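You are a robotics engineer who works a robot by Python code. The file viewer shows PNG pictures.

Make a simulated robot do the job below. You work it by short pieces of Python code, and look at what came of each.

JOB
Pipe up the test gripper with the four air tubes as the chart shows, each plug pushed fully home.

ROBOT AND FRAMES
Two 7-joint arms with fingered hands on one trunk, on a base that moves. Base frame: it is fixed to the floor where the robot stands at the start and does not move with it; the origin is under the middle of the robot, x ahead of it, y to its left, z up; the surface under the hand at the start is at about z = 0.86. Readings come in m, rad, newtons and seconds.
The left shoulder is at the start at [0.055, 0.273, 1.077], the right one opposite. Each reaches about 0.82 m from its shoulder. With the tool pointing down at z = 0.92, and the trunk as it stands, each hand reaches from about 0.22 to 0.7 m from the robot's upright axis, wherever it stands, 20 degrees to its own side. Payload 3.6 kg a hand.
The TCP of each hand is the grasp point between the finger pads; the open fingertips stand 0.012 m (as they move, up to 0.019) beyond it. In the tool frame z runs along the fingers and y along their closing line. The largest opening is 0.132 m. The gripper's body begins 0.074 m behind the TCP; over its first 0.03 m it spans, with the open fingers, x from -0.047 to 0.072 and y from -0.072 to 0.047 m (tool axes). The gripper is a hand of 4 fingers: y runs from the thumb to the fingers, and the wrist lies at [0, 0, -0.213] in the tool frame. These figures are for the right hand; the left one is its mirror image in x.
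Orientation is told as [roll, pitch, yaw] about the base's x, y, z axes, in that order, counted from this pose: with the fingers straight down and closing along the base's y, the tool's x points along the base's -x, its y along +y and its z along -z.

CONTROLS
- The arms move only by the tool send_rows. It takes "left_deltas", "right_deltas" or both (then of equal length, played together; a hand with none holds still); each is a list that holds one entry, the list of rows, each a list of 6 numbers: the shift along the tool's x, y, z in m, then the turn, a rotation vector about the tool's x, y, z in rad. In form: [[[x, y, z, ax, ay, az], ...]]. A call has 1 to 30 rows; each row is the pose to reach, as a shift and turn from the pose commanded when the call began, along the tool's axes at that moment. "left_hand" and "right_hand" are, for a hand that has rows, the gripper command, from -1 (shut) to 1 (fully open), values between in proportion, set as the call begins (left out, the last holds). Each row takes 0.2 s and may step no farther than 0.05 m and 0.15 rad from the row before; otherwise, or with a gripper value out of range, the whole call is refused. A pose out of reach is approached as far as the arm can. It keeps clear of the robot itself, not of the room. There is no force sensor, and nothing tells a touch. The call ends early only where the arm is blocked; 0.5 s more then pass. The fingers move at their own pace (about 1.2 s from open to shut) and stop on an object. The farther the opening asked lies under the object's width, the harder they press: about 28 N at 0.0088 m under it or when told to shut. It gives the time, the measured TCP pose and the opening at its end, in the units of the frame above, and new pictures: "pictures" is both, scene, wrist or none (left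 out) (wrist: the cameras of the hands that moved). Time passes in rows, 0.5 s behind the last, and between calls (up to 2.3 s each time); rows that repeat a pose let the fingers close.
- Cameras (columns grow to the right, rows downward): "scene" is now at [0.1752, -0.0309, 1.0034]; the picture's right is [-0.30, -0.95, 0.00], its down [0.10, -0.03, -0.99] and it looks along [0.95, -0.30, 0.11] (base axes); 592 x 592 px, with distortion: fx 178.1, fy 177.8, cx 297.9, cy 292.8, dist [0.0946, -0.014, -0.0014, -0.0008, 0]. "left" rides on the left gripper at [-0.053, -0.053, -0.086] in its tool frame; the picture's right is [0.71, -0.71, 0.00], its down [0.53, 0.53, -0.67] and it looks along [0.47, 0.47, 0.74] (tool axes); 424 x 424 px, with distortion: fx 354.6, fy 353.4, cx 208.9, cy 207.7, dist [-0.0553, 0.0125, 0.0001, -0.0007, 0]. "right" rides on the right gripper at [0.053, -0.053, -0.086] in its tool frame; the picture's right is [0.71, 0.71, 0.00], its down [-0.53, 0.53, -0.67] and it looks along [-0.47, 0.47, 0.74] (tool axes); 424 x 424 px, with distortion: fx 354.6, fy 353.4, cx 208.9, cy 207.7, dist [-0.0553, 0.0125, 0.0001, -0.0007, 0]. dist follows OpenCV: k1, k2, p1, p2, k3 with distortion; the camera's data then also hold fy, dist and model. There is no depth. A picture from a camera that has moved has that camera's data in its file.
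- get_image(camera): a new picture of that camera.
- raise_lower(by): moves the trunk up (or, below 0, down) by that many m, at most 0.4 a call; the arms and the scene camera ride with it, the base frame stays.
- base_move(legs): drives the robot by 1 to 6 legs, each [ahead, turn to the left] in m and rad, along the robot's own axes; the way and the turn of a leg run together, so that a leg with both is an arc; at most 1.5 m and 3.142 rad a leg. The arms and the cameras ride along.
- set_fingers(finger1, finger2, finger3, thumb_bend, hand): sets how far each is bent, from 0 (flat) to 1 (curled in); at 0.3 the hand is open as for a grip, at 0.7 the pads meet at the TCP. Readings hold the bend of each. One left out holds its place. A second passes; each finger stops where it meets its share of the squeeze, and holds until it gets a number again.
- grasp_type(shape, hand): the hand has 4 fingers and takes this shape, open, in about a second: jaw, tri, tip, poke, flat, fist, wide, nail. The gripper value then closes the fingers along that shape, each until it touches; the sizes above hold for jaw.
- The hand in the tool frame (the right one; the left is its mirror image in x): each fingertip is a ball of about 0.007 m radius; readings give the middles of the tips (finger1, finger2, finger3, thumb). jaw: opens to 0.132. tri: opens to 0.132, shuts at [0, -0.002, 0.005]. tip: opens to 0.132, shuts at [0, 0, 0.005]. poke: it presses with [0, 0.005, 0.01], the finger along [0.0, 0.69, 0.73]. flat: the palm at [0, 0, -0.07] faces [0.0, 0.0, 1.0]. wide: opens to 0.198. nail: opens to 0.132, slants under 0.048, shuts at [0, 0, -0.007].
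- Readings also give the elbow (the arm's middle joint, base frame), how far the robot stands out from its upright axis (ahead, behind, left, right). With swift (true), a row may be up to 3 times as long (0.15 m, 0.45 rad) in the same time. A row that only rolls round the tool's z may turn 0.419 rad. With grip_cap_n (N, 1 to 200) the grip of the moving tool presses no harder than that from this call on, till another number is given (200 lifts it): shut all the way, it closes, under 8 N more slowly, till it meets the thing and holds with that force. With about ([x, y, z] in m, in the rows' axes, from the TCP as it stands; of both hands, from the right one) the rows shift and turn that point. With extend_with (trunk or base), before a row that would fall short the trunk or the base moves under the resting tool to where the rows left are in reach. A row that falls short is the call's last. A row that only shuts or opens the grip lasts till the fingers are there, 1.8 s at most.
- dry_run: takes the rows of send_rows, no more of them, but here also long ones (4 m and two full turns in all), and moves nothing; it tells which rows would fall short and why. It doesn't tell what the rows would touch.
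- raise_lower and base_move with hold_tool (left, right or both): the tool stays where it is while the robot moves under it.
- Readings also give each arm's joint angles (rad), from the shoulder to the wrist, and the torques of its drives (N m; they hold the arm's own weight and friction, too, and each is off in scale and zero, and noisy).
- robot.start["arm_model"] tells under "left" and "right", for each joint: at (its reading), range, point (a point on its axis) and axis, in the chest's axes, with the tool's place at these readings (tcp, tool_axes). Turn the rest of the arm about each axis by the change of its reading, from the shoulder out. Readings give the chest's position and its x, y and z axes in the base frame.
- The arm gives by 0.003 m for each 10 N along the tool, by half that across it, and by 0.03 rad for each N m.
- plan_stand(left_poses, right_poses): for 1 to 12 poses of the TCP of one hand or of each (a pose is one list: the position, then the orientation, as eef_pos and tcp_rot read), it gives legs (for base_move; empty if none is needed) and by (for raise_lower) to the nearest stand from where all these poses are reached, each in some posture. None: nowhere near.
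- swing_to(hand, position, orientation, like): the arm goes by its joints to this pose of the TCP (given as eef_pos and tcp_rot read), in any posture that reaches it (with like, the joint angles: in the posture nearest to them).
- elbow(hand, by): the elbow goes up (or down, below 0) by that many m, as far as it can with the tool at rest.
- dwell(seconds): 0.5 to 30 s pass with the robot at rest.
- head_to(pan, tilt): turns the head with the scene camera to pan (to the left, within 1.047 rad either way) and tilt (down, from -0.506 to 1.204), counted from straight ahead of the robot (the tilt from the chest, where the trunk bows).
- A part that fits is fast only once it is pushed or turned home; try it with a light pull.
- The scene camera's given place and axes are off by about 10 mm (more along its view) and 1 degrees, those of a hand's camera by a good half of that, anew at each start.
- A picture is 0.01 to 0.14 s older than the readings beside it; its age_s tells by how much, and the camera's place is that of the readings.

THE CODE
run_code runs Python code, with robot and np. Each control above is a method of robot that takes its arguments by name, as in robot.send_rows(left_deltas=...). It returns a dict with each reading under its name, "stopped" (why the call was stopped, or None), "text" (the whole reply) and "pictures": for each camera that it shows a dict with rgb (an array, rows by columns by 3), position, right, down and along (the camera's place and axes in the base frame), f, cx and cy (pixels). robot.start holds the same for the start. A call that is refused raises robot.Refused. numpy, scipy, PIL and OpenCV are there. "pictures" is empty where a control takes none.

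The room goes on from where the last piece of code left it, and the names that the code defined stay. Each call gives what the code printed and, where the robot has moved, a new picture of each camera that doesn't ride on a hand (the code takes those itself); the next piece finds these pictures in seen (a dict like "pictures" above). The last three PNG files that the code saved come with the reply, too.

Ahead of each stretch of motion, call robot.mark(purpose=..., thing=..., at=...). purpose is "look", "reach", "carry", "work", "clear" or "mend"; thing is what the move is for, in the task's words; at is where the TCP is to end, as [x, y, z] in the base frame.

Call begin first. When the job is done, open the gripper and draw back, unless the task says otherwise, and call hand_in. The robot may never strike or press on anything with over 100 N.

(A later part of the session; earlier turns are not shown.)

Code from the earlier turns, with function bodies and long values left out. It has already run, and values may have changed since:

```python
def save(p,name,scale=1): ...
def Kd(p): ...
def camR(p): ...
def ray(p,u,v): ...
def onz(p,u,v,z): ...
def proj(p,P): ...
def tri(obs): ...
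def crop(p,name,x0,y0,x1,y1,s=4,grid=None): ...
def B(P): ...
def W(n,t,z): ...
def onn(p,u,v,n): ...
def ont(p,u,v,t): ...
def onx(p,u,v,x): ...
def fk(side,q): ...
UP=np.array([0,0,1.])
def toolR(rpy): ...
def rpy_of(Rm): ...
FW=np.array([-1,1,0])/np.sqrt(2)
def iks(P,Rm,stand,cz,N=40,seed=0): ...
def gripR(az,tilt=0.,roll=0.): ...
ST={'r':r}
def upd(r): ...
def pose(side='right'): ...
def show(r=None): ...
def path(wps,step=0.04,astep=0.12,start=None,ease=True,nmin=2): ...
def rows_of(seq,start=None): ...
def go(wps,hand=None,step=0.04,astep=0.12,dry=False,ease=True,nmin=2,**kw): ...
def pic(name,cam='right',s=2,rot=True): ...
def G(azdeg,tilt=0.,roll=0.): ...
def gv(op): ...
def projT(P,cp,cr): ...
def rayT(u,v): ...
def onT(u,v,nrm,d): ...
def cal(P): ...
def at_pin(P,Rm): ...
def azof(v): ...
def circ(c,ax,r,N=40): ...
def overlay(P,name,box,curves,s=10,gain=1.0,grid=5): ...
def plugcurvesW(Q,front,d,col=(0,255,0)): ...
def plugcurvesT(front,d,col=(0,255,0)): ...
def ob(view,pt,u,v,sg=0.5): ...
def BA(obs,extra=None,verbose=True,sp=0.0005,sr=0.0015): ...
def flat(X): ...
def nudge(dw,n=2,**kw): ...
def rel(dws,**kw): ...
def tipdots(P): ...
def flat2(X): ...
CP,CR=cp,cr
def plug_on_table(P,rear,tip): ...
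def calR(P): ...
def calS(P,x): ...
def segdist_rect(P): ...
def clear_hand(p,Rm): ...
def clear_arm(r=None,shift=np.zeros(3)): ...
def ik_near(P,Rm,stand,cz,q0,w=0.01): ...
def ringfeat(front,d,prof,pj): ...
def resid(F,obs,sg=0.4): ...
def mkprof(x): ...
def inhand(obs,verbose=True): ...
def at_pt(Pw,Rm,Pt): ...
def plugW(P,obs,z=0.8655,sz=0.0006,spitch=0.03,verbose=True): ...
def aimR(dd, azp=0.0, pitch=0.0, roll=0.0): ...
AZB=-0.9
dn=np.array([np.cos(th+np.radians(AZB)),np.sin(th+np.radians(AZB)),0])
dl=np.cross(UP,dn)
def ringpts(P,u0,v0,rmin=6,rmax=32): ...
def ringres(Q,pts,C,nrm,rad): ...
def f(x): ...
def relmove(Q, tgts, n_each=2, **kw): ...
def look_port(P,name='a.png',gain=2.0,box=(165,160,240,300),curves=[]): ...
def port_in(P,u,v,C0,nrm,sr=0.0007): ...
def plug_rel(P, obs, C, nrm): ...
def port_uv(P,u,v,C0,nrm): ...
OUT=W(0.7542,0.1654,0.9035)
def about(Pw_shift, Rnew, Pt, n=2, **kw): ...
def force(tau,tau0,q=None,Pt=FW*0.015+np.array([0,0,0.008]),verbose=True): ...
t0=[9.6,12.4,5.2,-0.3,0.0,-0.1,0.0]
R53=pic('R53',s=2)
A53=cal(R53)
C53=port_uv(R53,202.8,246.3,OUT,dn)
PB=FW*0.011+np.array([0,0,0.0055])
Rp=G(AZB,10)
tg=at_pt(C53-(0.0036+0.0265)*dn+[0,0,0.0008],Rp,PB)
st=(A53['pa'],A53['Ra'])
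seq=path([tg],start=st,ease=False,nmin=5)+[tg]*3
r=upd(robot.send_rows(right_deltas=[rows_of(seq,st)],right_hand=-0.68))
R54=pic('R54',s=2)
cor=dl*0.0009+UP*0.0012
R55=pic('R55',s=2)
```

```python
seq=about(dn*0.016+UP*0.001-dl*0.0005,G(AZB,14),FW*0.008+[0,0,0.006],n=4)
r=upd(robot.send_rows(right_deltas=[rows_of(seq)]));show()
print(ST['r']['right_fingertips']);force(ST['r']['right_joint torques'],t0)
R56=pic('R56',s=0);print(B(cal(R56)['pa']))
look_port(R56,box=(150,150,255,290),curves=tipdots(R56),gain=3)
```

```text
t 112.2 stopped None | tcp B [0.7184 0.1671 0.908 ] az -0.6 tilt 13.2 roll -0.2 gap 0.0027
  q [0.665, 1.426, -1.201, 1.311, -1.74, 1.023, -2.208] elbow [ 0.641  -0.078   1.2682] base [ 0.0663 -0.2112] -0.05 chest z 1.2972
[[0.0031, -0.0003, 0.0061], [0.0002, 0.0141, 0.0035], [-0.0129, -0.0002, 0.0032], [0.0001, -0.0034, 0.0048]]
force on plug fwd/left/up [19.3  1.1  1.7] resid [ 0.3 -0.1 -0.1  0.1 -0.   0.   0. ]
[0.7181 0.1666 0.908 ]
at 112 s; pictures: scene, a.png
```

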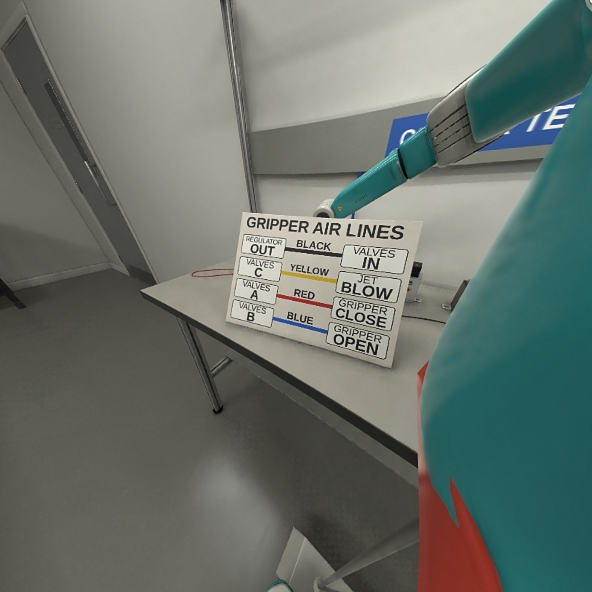

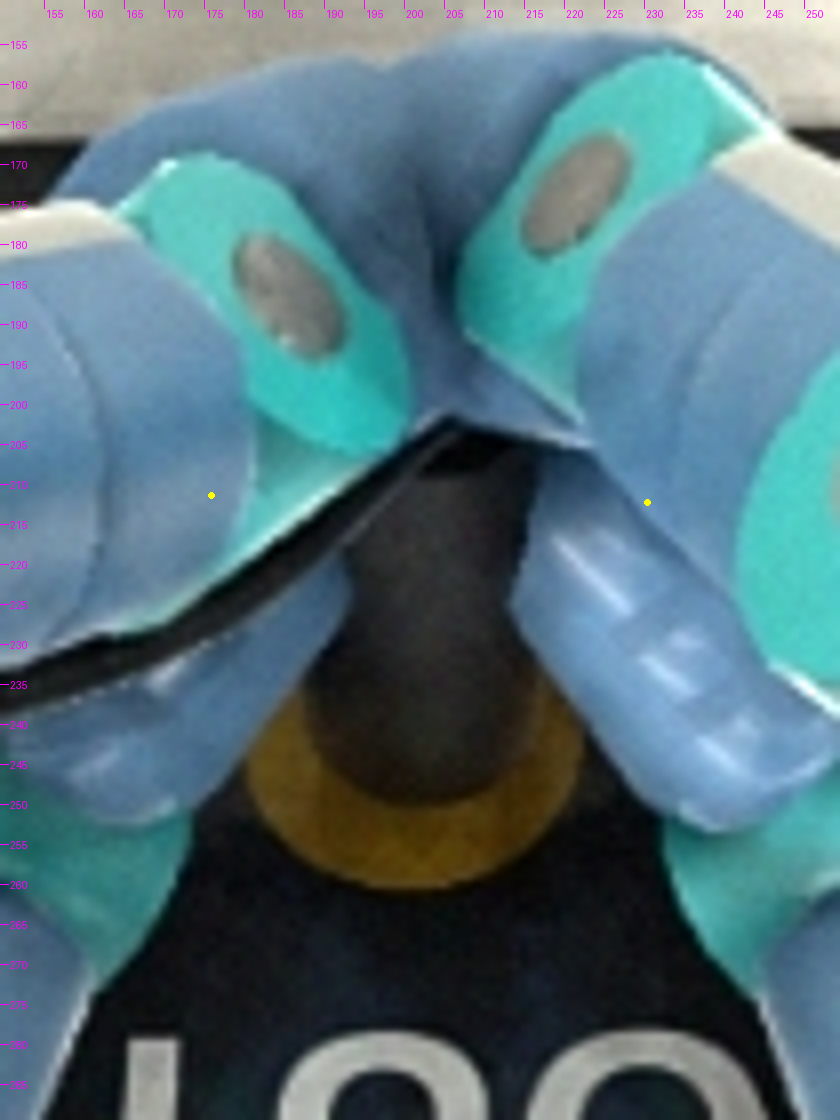

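```python
rel([dn*0.0035,dn*0.007])
print(ST['r']['right_fingertips']);force(ST['r']['right_joint torques'],t0)
R57=pic('R57',s=0);print(B(cal(R57)['pa']))
look_port(R57,box=(150,150,255,290),curves=tipdots(R57),gain=3)
```

```text
t 113.1 stopped None | tcp B [0.7215 0.1662 0.9075] az -0.5 tilt 12.9 roll -0.1 gap 0.0027
  q [0.663, 1.422, -1.199, 1.288, -1.724, 1.021, -2.238] elbow [ 0.6417 -0.0777  1.2675] base [ 0.0663 -0.2112] -0.05 chest z 1.2972
[[0.0031, -0.0003, 0.0061], [0.0002, 0.0141, 0.0035], [-0.0129, -0.0002, 0.0032], [0.0001, -0.0034, 0.0048]]
force on plug fwd/left/up [24.3  2.8  1.1] resid [-0.3 -0.2  0.2 -0.3  0.1  0.   0. ]
[0.7224 0.1664 0.9079]
at 113 s; pictures: scene, a.png
```

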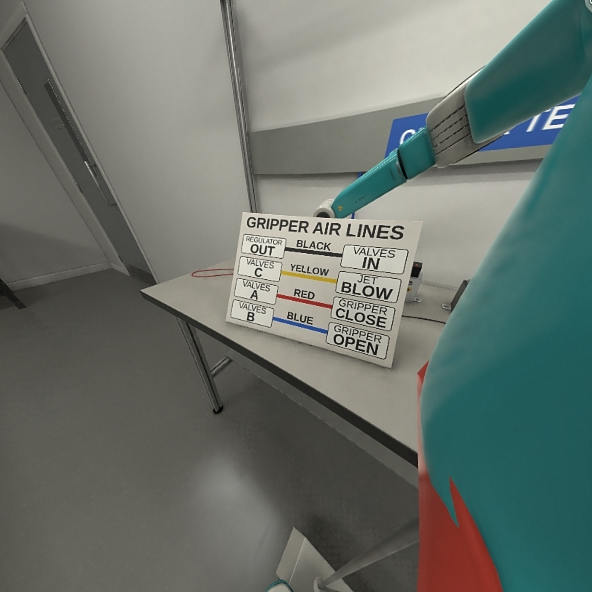

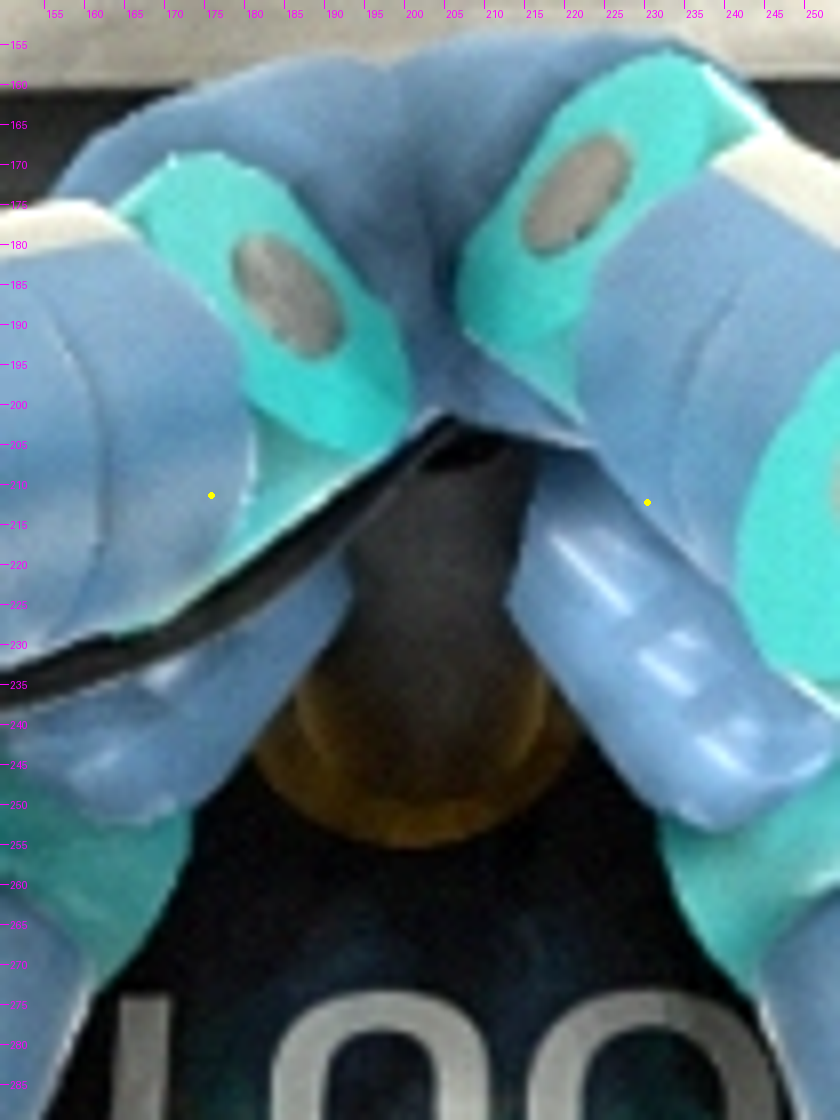

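```python
robot.mark(purpose='work',thing='light pull on the black plug in regulator OUT',at=W(0.72,0.166,0.908).tolist())
rel([-dn*0.008,-dn*0.016,-dn*0.023])
print(ST['r']['right_fingertips']);force(ST['r']['right_joint torques'],t0)
R58=pic('R58',s=0);print(B(cal(R58)['pa']))
look_port(R58,box=(150,150,255,290),curves=tipdots(R58),gain=3)
```

```text
t 114.1 stopped None | tcp B [0.7197 0.1652 0.9088] az -1.0 tilt 14.6 roll -0.2 gap 0.0024
  q [0.667, 1.435, -1.206, 1.344, -1.78, 1.031, -2.157] elbow [ 0.6439 -0.0781  1.2722] base [ 0.0663 -0.2112] -0.05 chest z 1.2959
[[0.0031, -0.0003, 0.0061], [0.0006, 0.0158, 0.0045], [-0.0102, -0.0002, 0.0028], [-0.0004, -0.0025, 0.0038]]
force on plug fwd/left/up [-9.8 -1.6  0.4] resid [-0.1  0.2 -0.1  0.2 -0.  -0.   0. ]
[0.72   0.1647 0.9092]
at 114 s; pictures: scene, a.png
```

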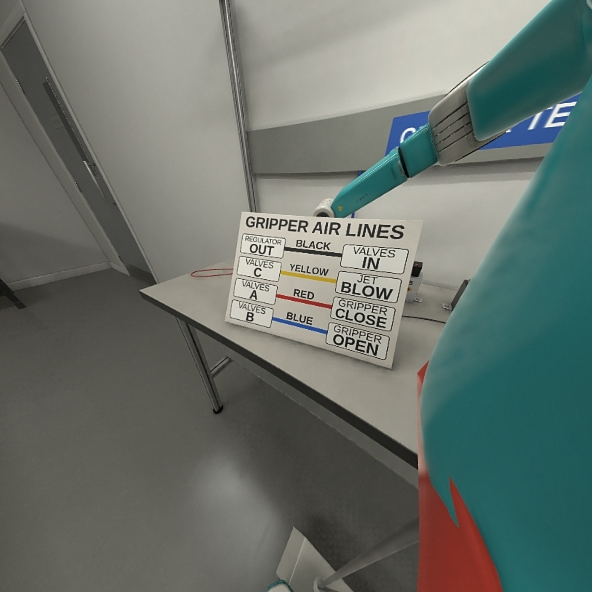

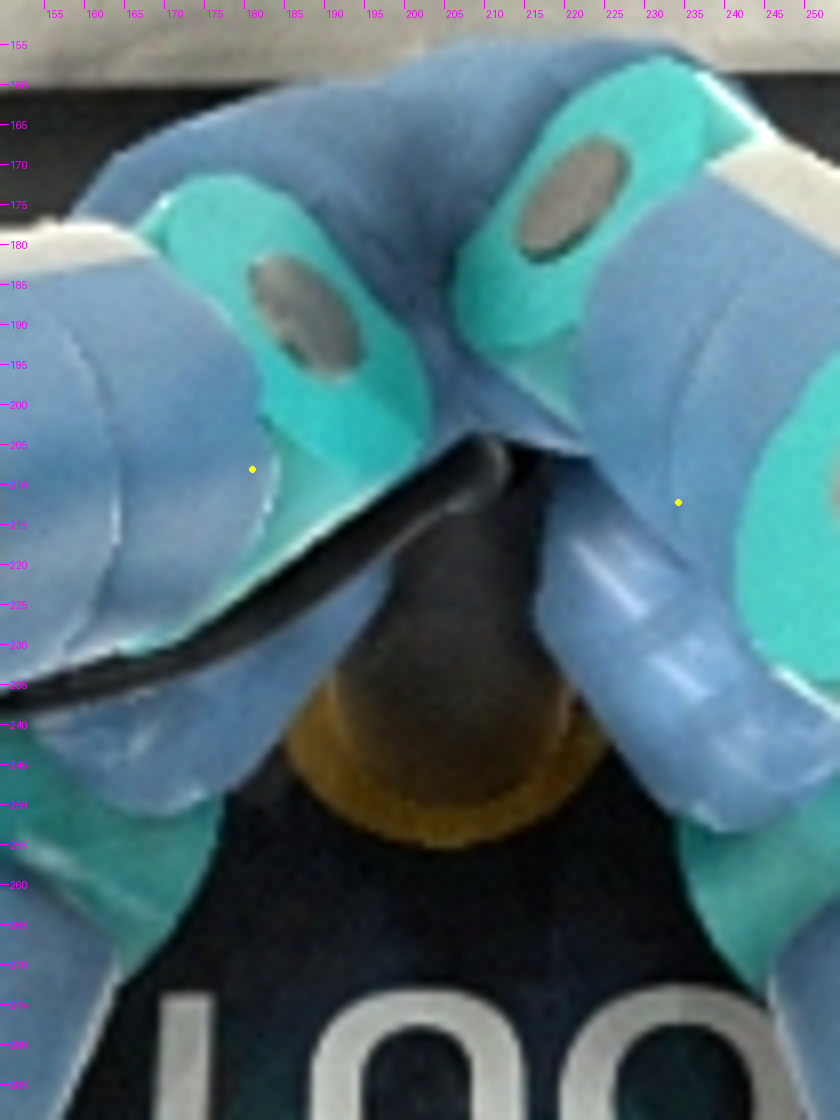

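```python
robot.mark(purpose='clear',thing='black plug in regulator OUT',at=W(0.685,0.16,0.96).tolist())
p,Rm=pose()
st=(p-0.006*dn,Rm)
seq=[st]*3+path([(W(0.695,0.166,0.908),G(0,8)),(W(0.682,0.166,0.925),G(0,2))],start=st,step=0.01,ease=False)
r=upd(robot.send_rows(right_deltas=[rows_of(seq,st)],right_hand=-0.66));show();print(r['right_fingertips'],clear_hand(*pose()))
R59=pic('R59',s=2)
```

```text
t 116.8 stopped None | tcp B [0.682  0.1667 0.9263] az 0.1 tilt 1.5 roll 0.2 gap 0.0354
  q [0.639, 1.473, -1.127, 1.353, -1.503, 1.051, -2.351] elbow [ 0.6451 -0.0889  1.2808] base [ 0.0663 -0.2112] -0.05 chest z 1.2972
[[0.0246, -0.0004, 0.005], [-0.0002, 0.0243, 0.0056], [-0.0241, 0.0, 0.0056], [-0.0001, -0.0241, 0.0047]] {'wrist': 0.061, 'neck': 0.081, 'palm': 0.099, 'cam': 0.057, 'f1': 0.14, 'th': 0.114}
at 117 s; pictures: scene, R59.png
```

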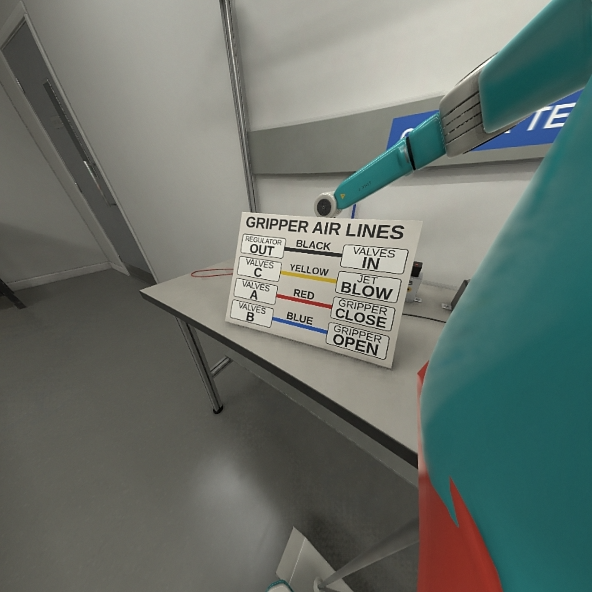

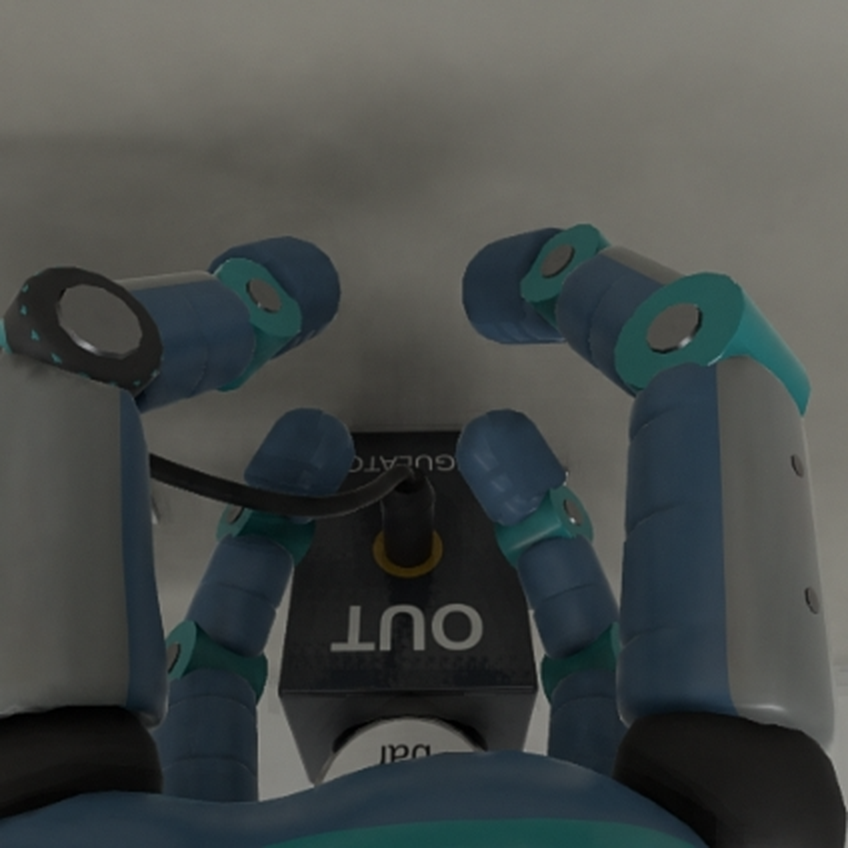

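```python
def wv(op): return float(np.clip(-1+2*op/0.198,-1,1))
go([(W(0.688,0.172,0.972),G(-10,0))],hand=wv(0.06),step=0.012)
R60=pic('R60',s=2)
wp=[(W(0.69,0.08,0.975),G(-55,0)),(W(0.69,-0.05,0.975),G(-88,0)),(W(0.685,-0.15,0.965),G(-90,0))]
for w in path(wp)[::2]: print(min(clear_hand(*w).values()),end=' ')
go(wp,dry=True)
```

```text
t 118.7 stopped None | tcp B [0.6869 0.1704 0.9702] az -10.0 tilt -0.0 roll 0.2 gap 0.0603
  q [0.681, 1.539, -1.091, 1.367, -1.435, 1.136, -2.222] elbow [ 0.6501 -0.095   1.303 ] base [ 0.0663 -0.2112] -0.05 chest z 1.2972
0.046 0.051 0.057 0.066 0.062 0.052 0.041 0.065 16 rows; every row is in reach
right fingertips at the last pose, as now bent (base frame): [[0.667, -0.277, 0.961], [0.656, -0.328, 0.961], [0.605, -0.316, 0.961], [0.617, -0.265, 0.961]]
at 119 s; pictures: scene, R60.png
```

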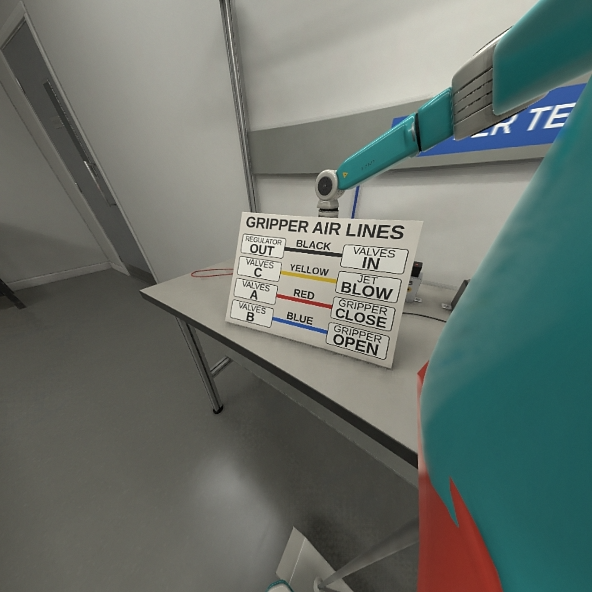

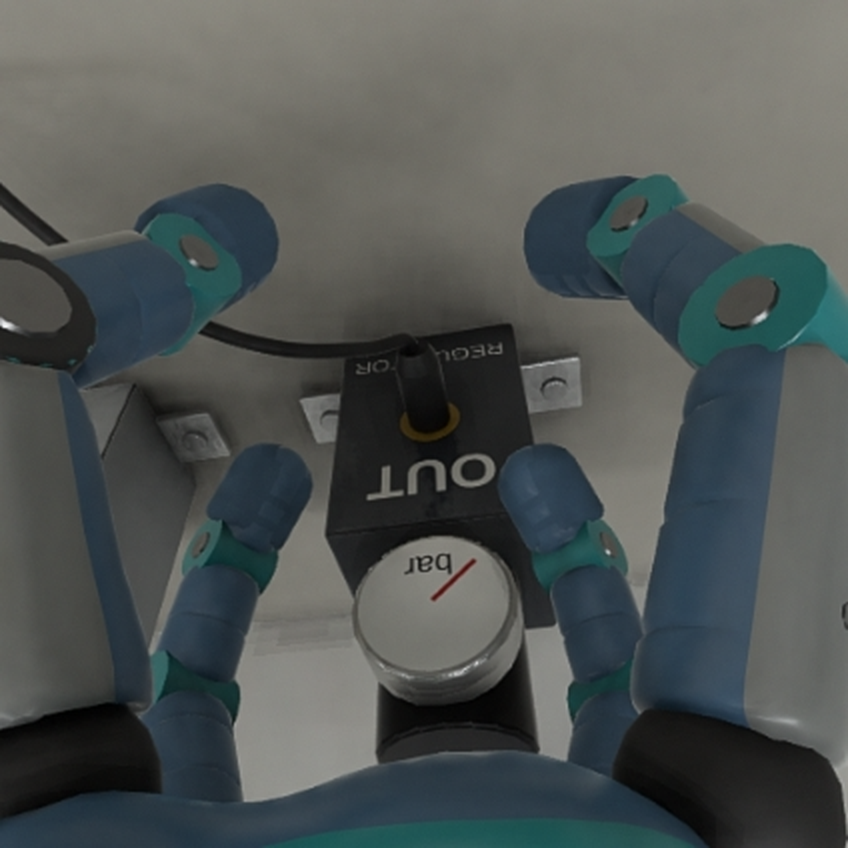

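```python
robot.mark(purpose='reach',thing='second plug of the black air tube',at=W(0.68,-0.24,0.87).tolist())
go(wp,hand=wv(0.05),step=0.035)
R61=pic('R61',s=2)
```

```text
t 123.3 stopped None | tcp B [ 0.6863 -0.1481  0.9657] az -90.0 tilt 0.1 roll 0.2 gap 0.0505
  q [0.33, 2.199, -1.672, 2.059, -1.042, 0.269, -1.293] elbow [ 0.6182 -0.2161  1.4583] base [ 0.0663 -0.2112] -0.05 chest z 1.2975
at 123 s; pictures: scene, R61.png
```

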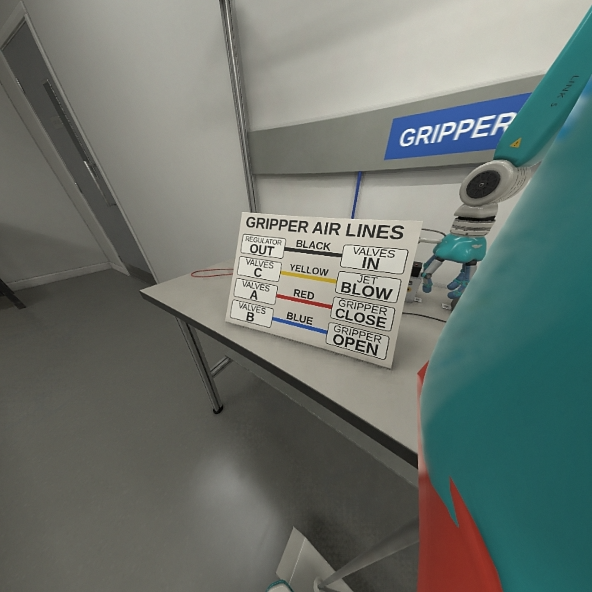

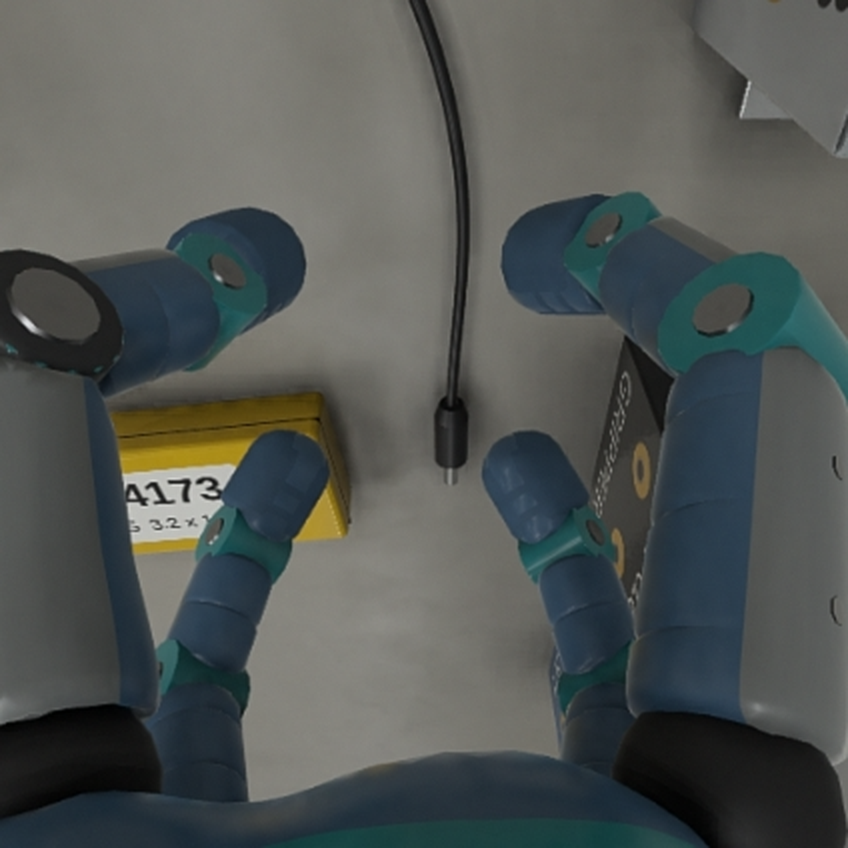

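```python
look_port(R61,box=(200,185,250,255),gain=1.6)
A61=cal(R61)
print('box',B(onz(A61,161.5,196.5,0.8603)),B(onz(A61,173.5,268,0.879)),'gripper corner',B(onz(A61,314,168,0.8603)),'OPEN',B(onz(A61,320.5,235,0.9035)))
```

```text
box [ 0.6554 -0.237   0.8603] [ 0.6612 -0.2958  0.879 ] gripper corner [ 0.7609 -0.2123  0.8603] OPEN [ 0.7592 -0.2328  0.9035]
at 123 s; pictures: a.png
```

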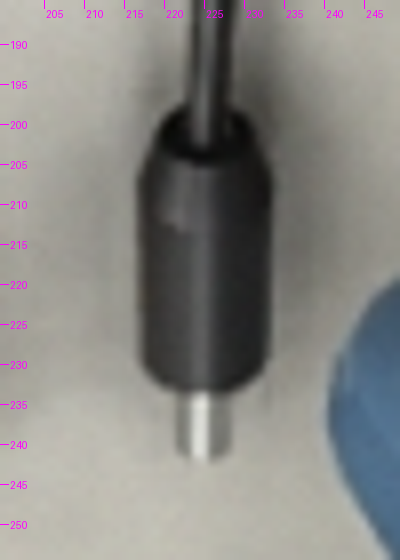

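```python
front,d=plugW(R61,[(204.8,219.2,231.2),(213.3,216.5,233.5),(233.8,217,233),(242.2,221.3,228.5)],z=0.866)
d[2]=0;d/=np.linalg.norm(d)
PG=FW*0.013+np.array([0,0,0.0052])
def grasp_pose(front,d,s=0.020,z=0.8672,tilt=0.): return at_pt(np.r_[(front-s*d)[:2],z],G(azof(d),tilt),PG)
tg=grasp_pose(front,d);print(B(tg[0]))
go([(tg[0]+[0,0,0.06]-0.02*d,tg[1]),(tg[0]+[0,0,0.016],tg[1])],hand=wv(0.032),step=0.025)
print(ST['r']['right_fingertips'])
R62=pic('R62',s=2);look_port(R62,box=(165,120,240,230),gain=1.6)
```

```text
front [ 0.7016 -0.2639  0.8661] az -88.5 pitch 0.1 chi2 1.1
[ 0.7008 -0.2309  0.8724]
t 125.6 stopped None | tcp B [ 0.7011 -0.2309  0.889 ] az -88.4 tilt 0.3 roll -0.5 gap 0.0327
  q [0.911, 1.963, -2.578, 1.831, 0.538, 0.12, -3.023] elbow [ 0.6475 -0.2051  1.3887] base [ 0.0663 -0.2112] -0.05 chest z 1.2974
[[0.0231, 0.0, 0.005], [0.0, 0.021, 0.0046], [-0.0227, 0.0001, 0.0052], [-0.0008, -0.0213, 0.0049]]
at 126 s; pictures: scene, R62.png, a.png
```

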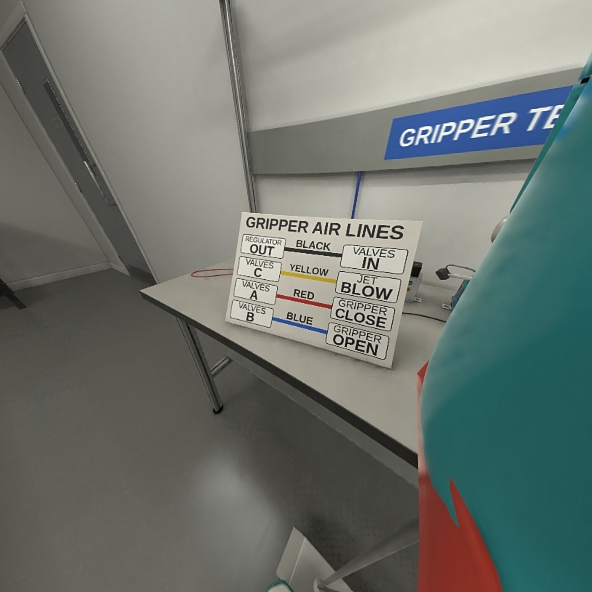

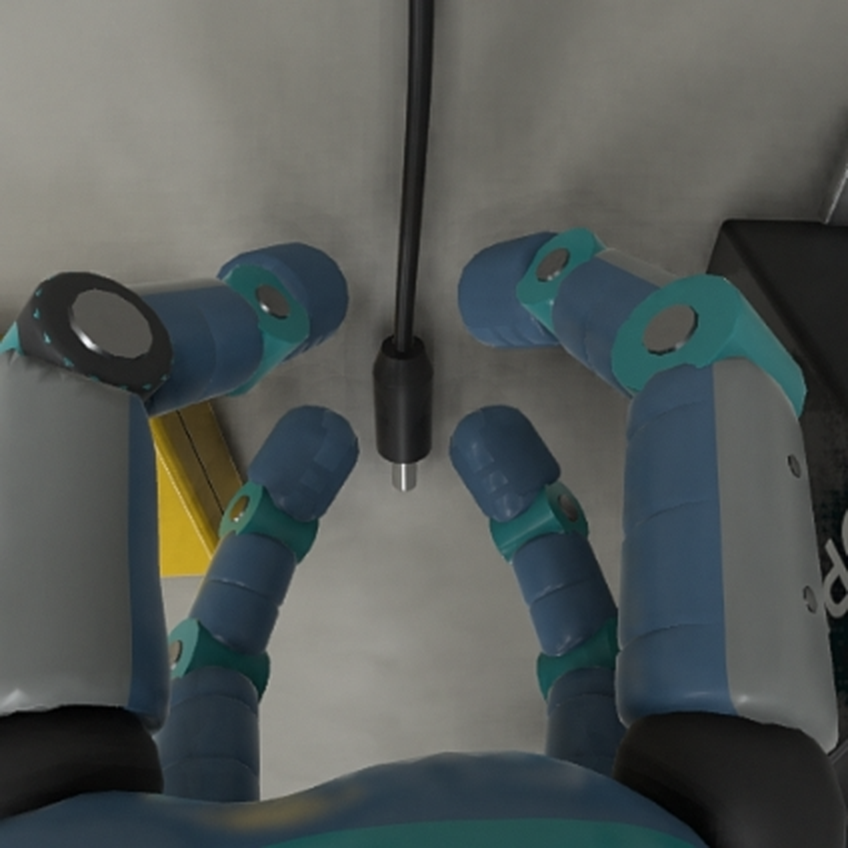

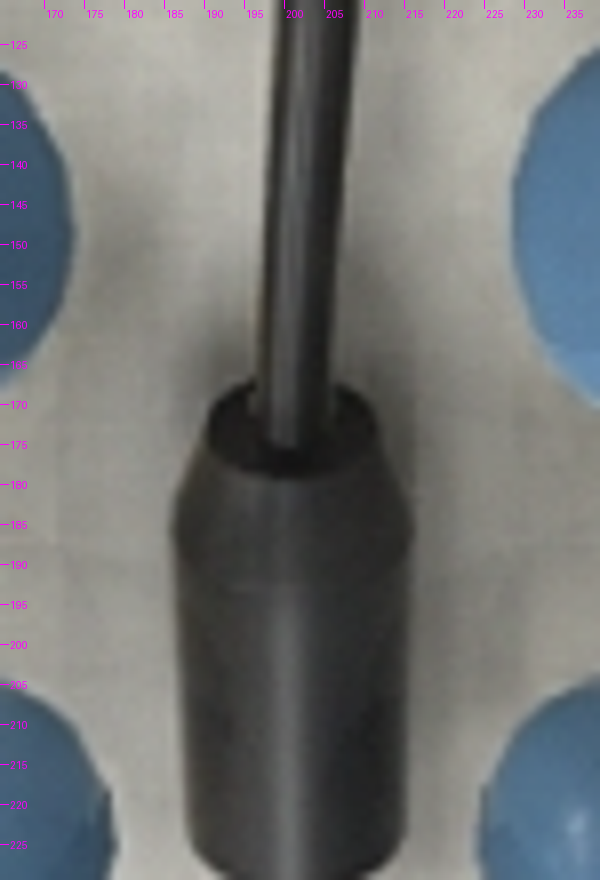

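```python
front,d=plugW(R62,[(179.5,190.3,212),(193.5,186,216.2),(231,188,215.2),(245.3,196,208)],z=0.866)
d[2]=0;d/=np.linalg.norm(d)
tg=grasp_pose(front,d,z=0.8675);A62=cal(R62);print(B(tg[0]),B(A62['pa']))
relmove(A62,[tg],3)
force(ST['r']['right_joint torques'],ST['r']['right_joint torques'],verbose=False)
R63=pic('R63',s=0);print(B(cal(R63)['pa']),ST['r']['right_fingertips'])
look_port(R63,box=(150,130,255,280),gain=1.8,curves=[(projT(PG,CP,CR)[0],(255,0,0))])
```

```text
front [ 0.7013 -0.2647  0.8656] az -88.7 pitch -0.5 chi2 3.5
[ 0.7006 -0.2318  0.8727] [ 0.7012 -0.2309  0.889 ]
t 125.9 stopped None | tcp B [ 0.7013 -0.2305  0.889 ] az -88.4 tilt 0.4 roll -0.6 gap 0.0327
  q [0.913, 1.963, -2.578, 1.831, 0.536, 0.12, -3.023] elbow [ 0.6481 -0.2049  1.39  ] base [ 0.0663 -0.2112] -0.05 chest z 1.2974
[ 0.7013 -0.2305  0.889 ] [[0.0231, 0.0, 0.005], [0.0, 0.021, 0.0046], [-0.0227, 0.0001, 0.0052], [-0.0008, -0.0213, 0.0049]]
at 126 s; pictures: scene, a.png
```

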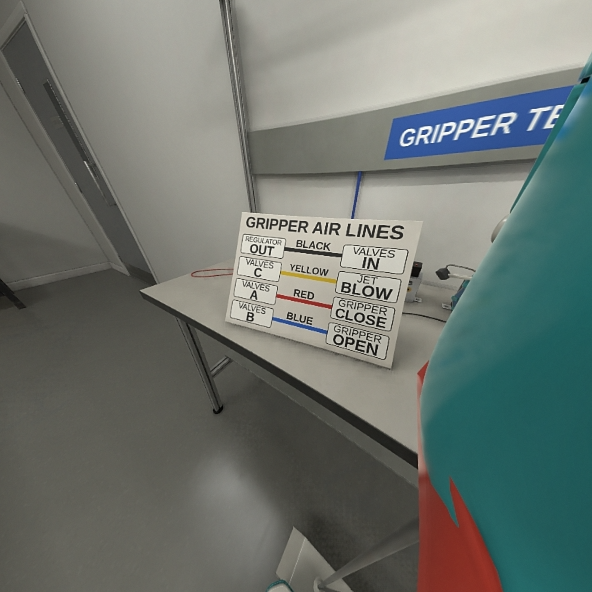

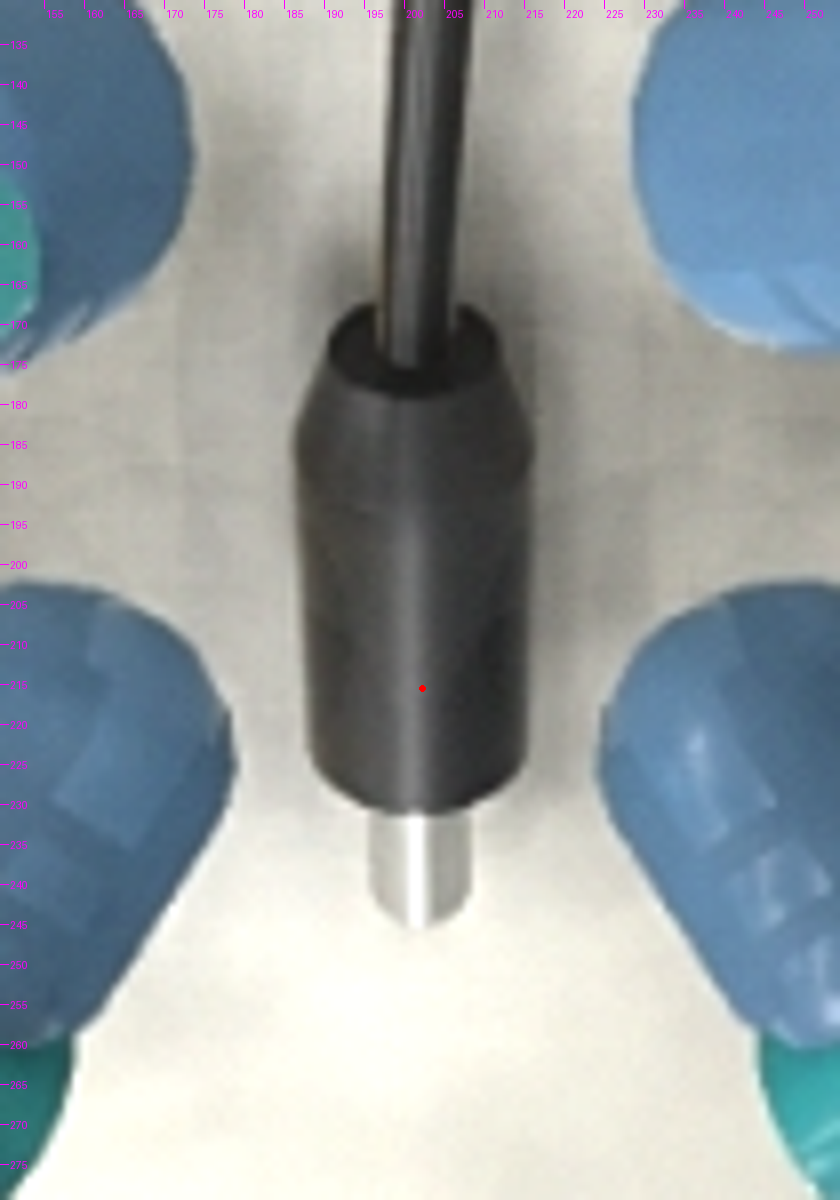

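```python
print(ST['r']['text'][:600])
seq=path([tg],ease=False,nmin=3)
print(robot.dry_run(right_deltas=[rows_of(seq)])['text'])
```

```text
clock: 125.9
left_eef_pos: [0.1368, 0.1784, 1.4017]
left_tcp_rot: [0.001, 0.003, 1.346]
left_finger_gap: 0.1319
left_shape: jaw
left_bend: [0.3, 0.3, 0.3, 0.3]
left_fingertips: [[-0.0731, -0.0002, 0.0045], [-0.0004, 0.073, 0.0047], [0.0728, 0.0001, 0.0043], [0.0001, -0.073, 0.0056]]
left_joint angles: [2.122, 0.323, -1.086, 0.92, -1.208, 1.991, -0.377]
left_joint torques: [12.25, 4.63, 3.13, -2.33, 0.01, 0.0, 0.11]
left_elbow: [-0.1154, 0.1099, 1.4883]
right_eef_pos: [0.6333, -0.3792, 0.889]
right_tcp_rot: [-0.002, -0.012, -2.55]
right_finger_gap: 0.0327
right_shape: wide
right_bend: [0.61, 0.
right hand would fall short: row 1, 2, 3 (row 1: joint 3, 7 at its end (1 is at the shoulder); short by 0.004 m and 0.0 rad; another posture of the arm reaches the last pose; with extend_with the robot looks for a place from which the rows are in reach)
right fingertips at the last pose, as now bent (base frame): [[0.651, -0.368, 0.869], [0.644, -0.399, 0.869], [0.612, -0.393, 0.869], [0.619, -0.362, 0.869]]
at 126 s; pictures: scene
```

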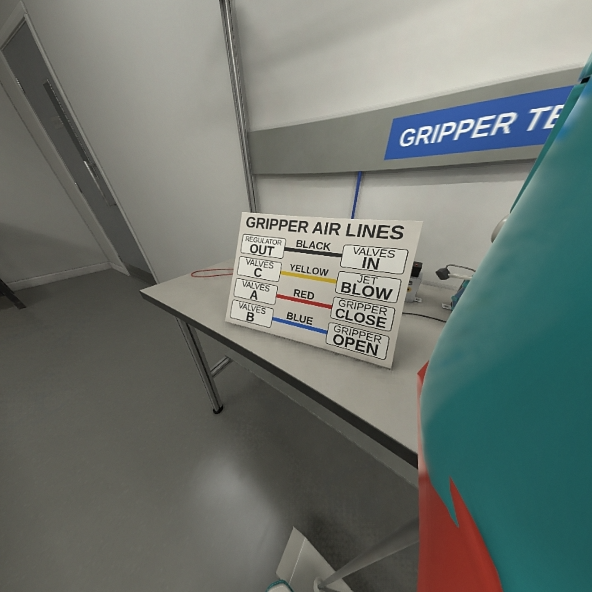

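```python
r=upd(robot.base_move(legs=[[-0.16,0.0]],hold_tool='right'));show()
R64=pic('R64',s=0);print(B(cal(R64)['pa']))
look_port(R64,box=(150,130,255,280),gain=1.8,curves=[(projT(PG,CP,CR)[0],(255,0,0))])
print(robot.dry_run(right_deltas=[rows_of(path([tg],ease=False,nmin=3))])['text'])
```

```text
t 130.4 stopped None | tcp B [ 0.701  -0.2283  0.8895] az -88.4 tilt 0.4 roll -0.6 gap 0.0327
  q [0.503, 1.88, -1.693, 1.789, -1.267, 0.382, -1.021] elbow [ 0.6513 -0.3318  1.368 ] base [ 0.0635 -0.367 ] -0.22 chest z 1.296
[ 0.7007 -0.2277  0.8899]
every row is in reach
right fingertips at the last pose, as now bent (base frame): [[0.651, -0.367, 0.868], [0.644, -0.398, 0.868], [0.613, -0.393, 0.868], [0.62, -0.362, 0.868]]
at 130 s; pictures: scene, a.png
```

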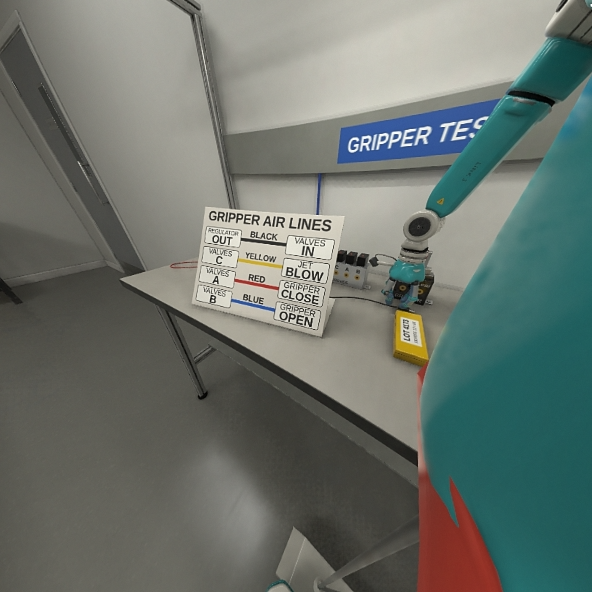

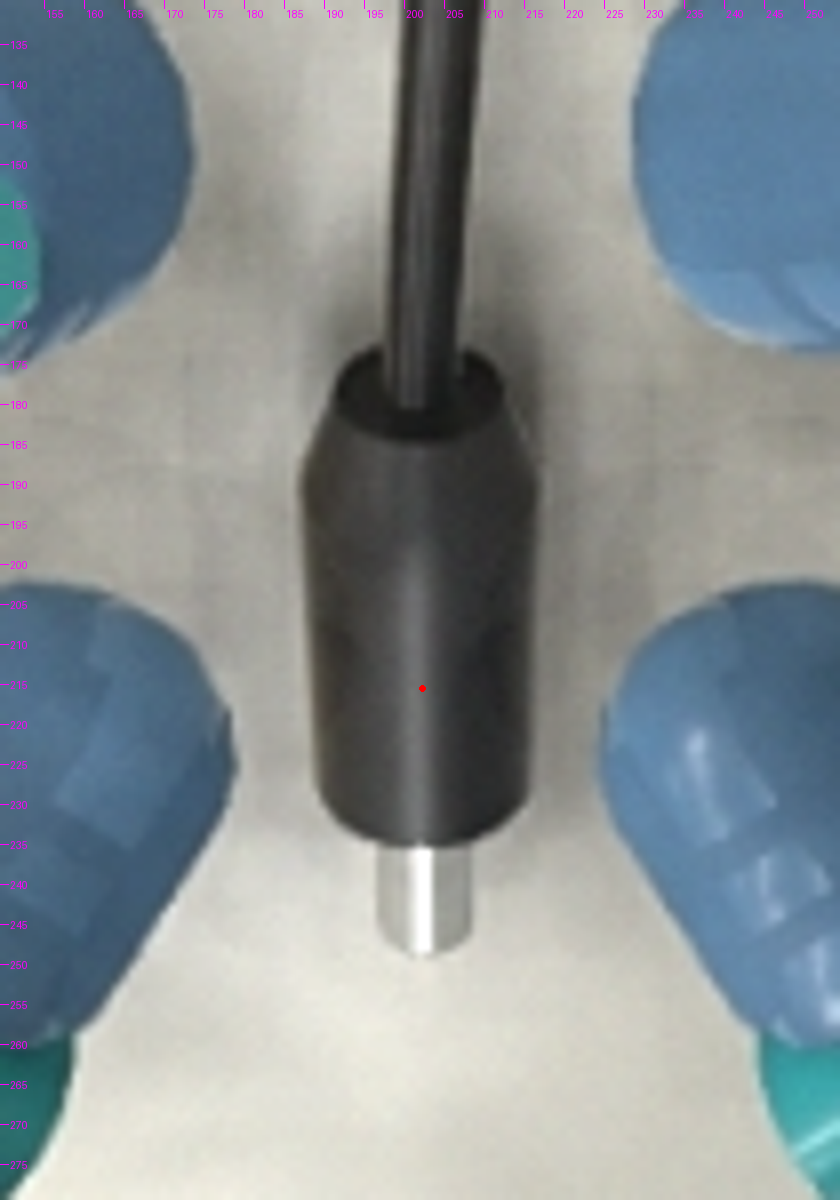

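```python
front,d=plugW(R64,[(184.8,191.2,212.6),(198.5,186.8,216.8),(235.3,188.8,215.7),(249.2,196.5,208.6)],z=0.866)
d[2]=0;d/=np.linalg.norm(d)
tg=grasp_pose(front,d,z=0.8672);A64=cal(R64);tq0=ST['r']['right_joint torques']
relmove(A64,[tg],3)
force(ST['r']['right_joint torques'],tq0)
R65=pic('R65',s=0);print(B(cal(R65)['pa']),B(tg[0]),ST['r']['right_fingertips'])
look_port(R65,box=(150,130,255,280),gain=1.8,curves=[(projT(PG,CP,CR)[0],(255,0,0))])
```

```text
front [ 0.701  -0.2648  0.8661] az -88.8 pitch 0.1 chi2 3.2
t 131.2 stopped None | tcp B [ 0.7002 -0.2311  0.8726] az -88.6 tilt 0.0 roll -0.1 gap 0.0328
  q [0.48, 1.834, -1.707, 1.763, -1.3, 0.337, -0.99] elbow [ 0.6567 -0.3293  1.3589] base [ 0.0635 -0.367 ] -0.22 chest z 1.296
force on plug fwd/left/up [ 0.  -0.2 -2. ] resid [-0.3  0.7 -0.2  0.3 -0.  -0.1 -0. ]
[ 0.7006 -0.2311  0.8734] [ 0.7003 -0.2318  0.8724] [[0.0231, 0.0, 0.005], [0.0, 0.021, 0.0046], [-0.0227, 0.0001, 0.0052], [-0.0008, -0.0213, 0.0049]]
at 131 s; pictures: scene, a.png
```

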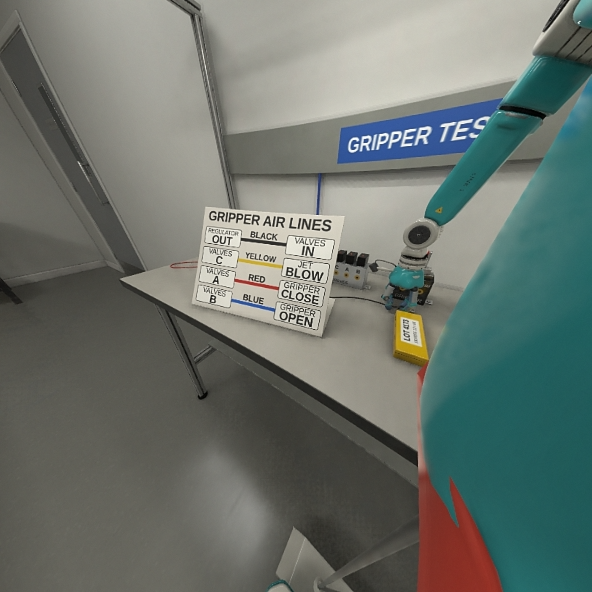

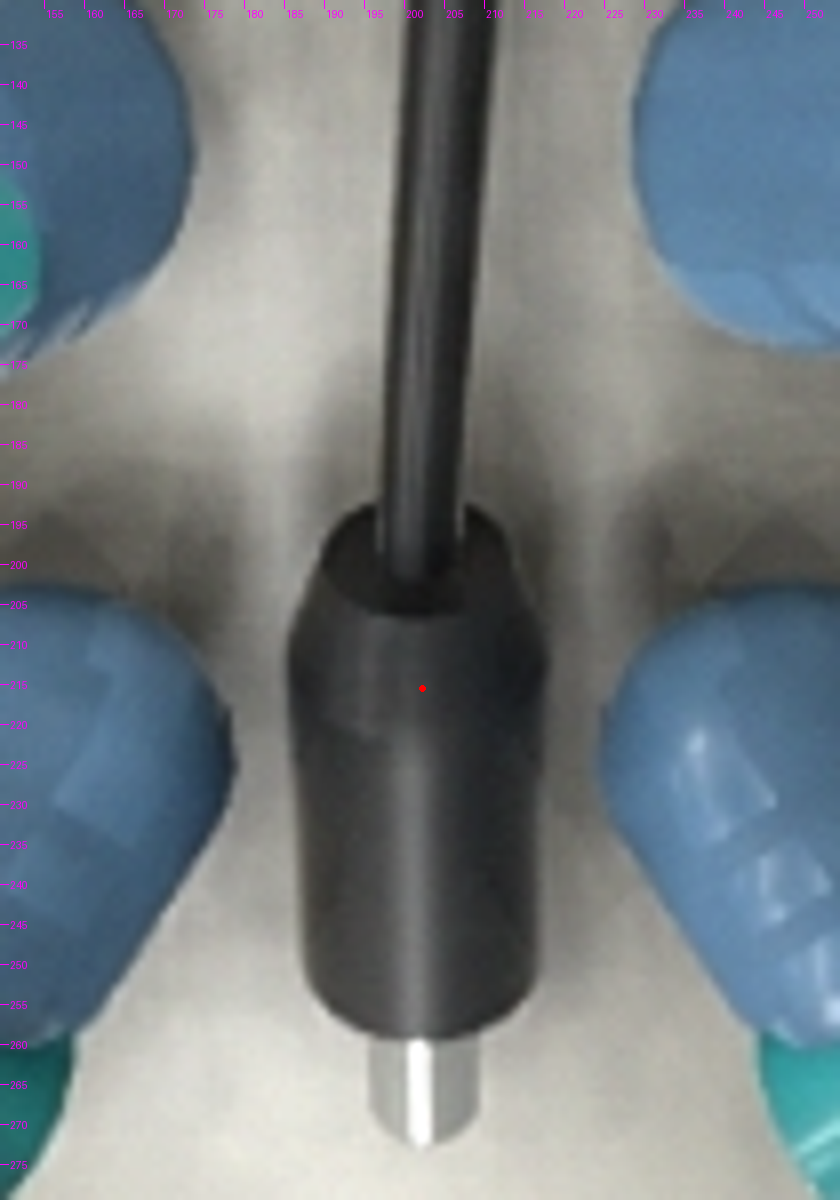

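```python
tq0=ST['r']['right_joint torques']
rel([[0,0,-0.0012]]*6,right_hand=-1.0)
print(ST['r']['right_fingertips']);force(ST['r']['right_joint torques'],tq0)
R66=pic('R66',s=2);print(B(cal(R66)['pa']))
look_port(R66,box=(150,130,255,280),gain=1.8,curves=tipdots(R66))
```

```text
t 132.9 stopped None | tcp B [ 0.7009 -0.23    0.8746] az -88.8 tilt -0.2 roll 0.1 gap 0.0019
  q [0.48, 1.838, -1.707, 1.765, -1.304, 0.332, -0.981] elbow [ 0.6575 -0.328   1.3572] base [ 0.0635 -0.367 ] -0.22 chest z 1.2964
[[0.01, -0.0006, 0.006], [0.0, 0.0188, 0.0045], [-0.0165, -0.0003, 0.0052], [0.0003, -0.0046, 0.007]]
force on plug fwd/left/up [ 0.1 -1.5 -5.5] resid [ 0.2 -0.6  0.2 -0.2 -0.   0.1 -0. ]
[ 0.7007 -0.2305  0.8755]
at 133 s; pictures: scene, R66.png, a.png
```

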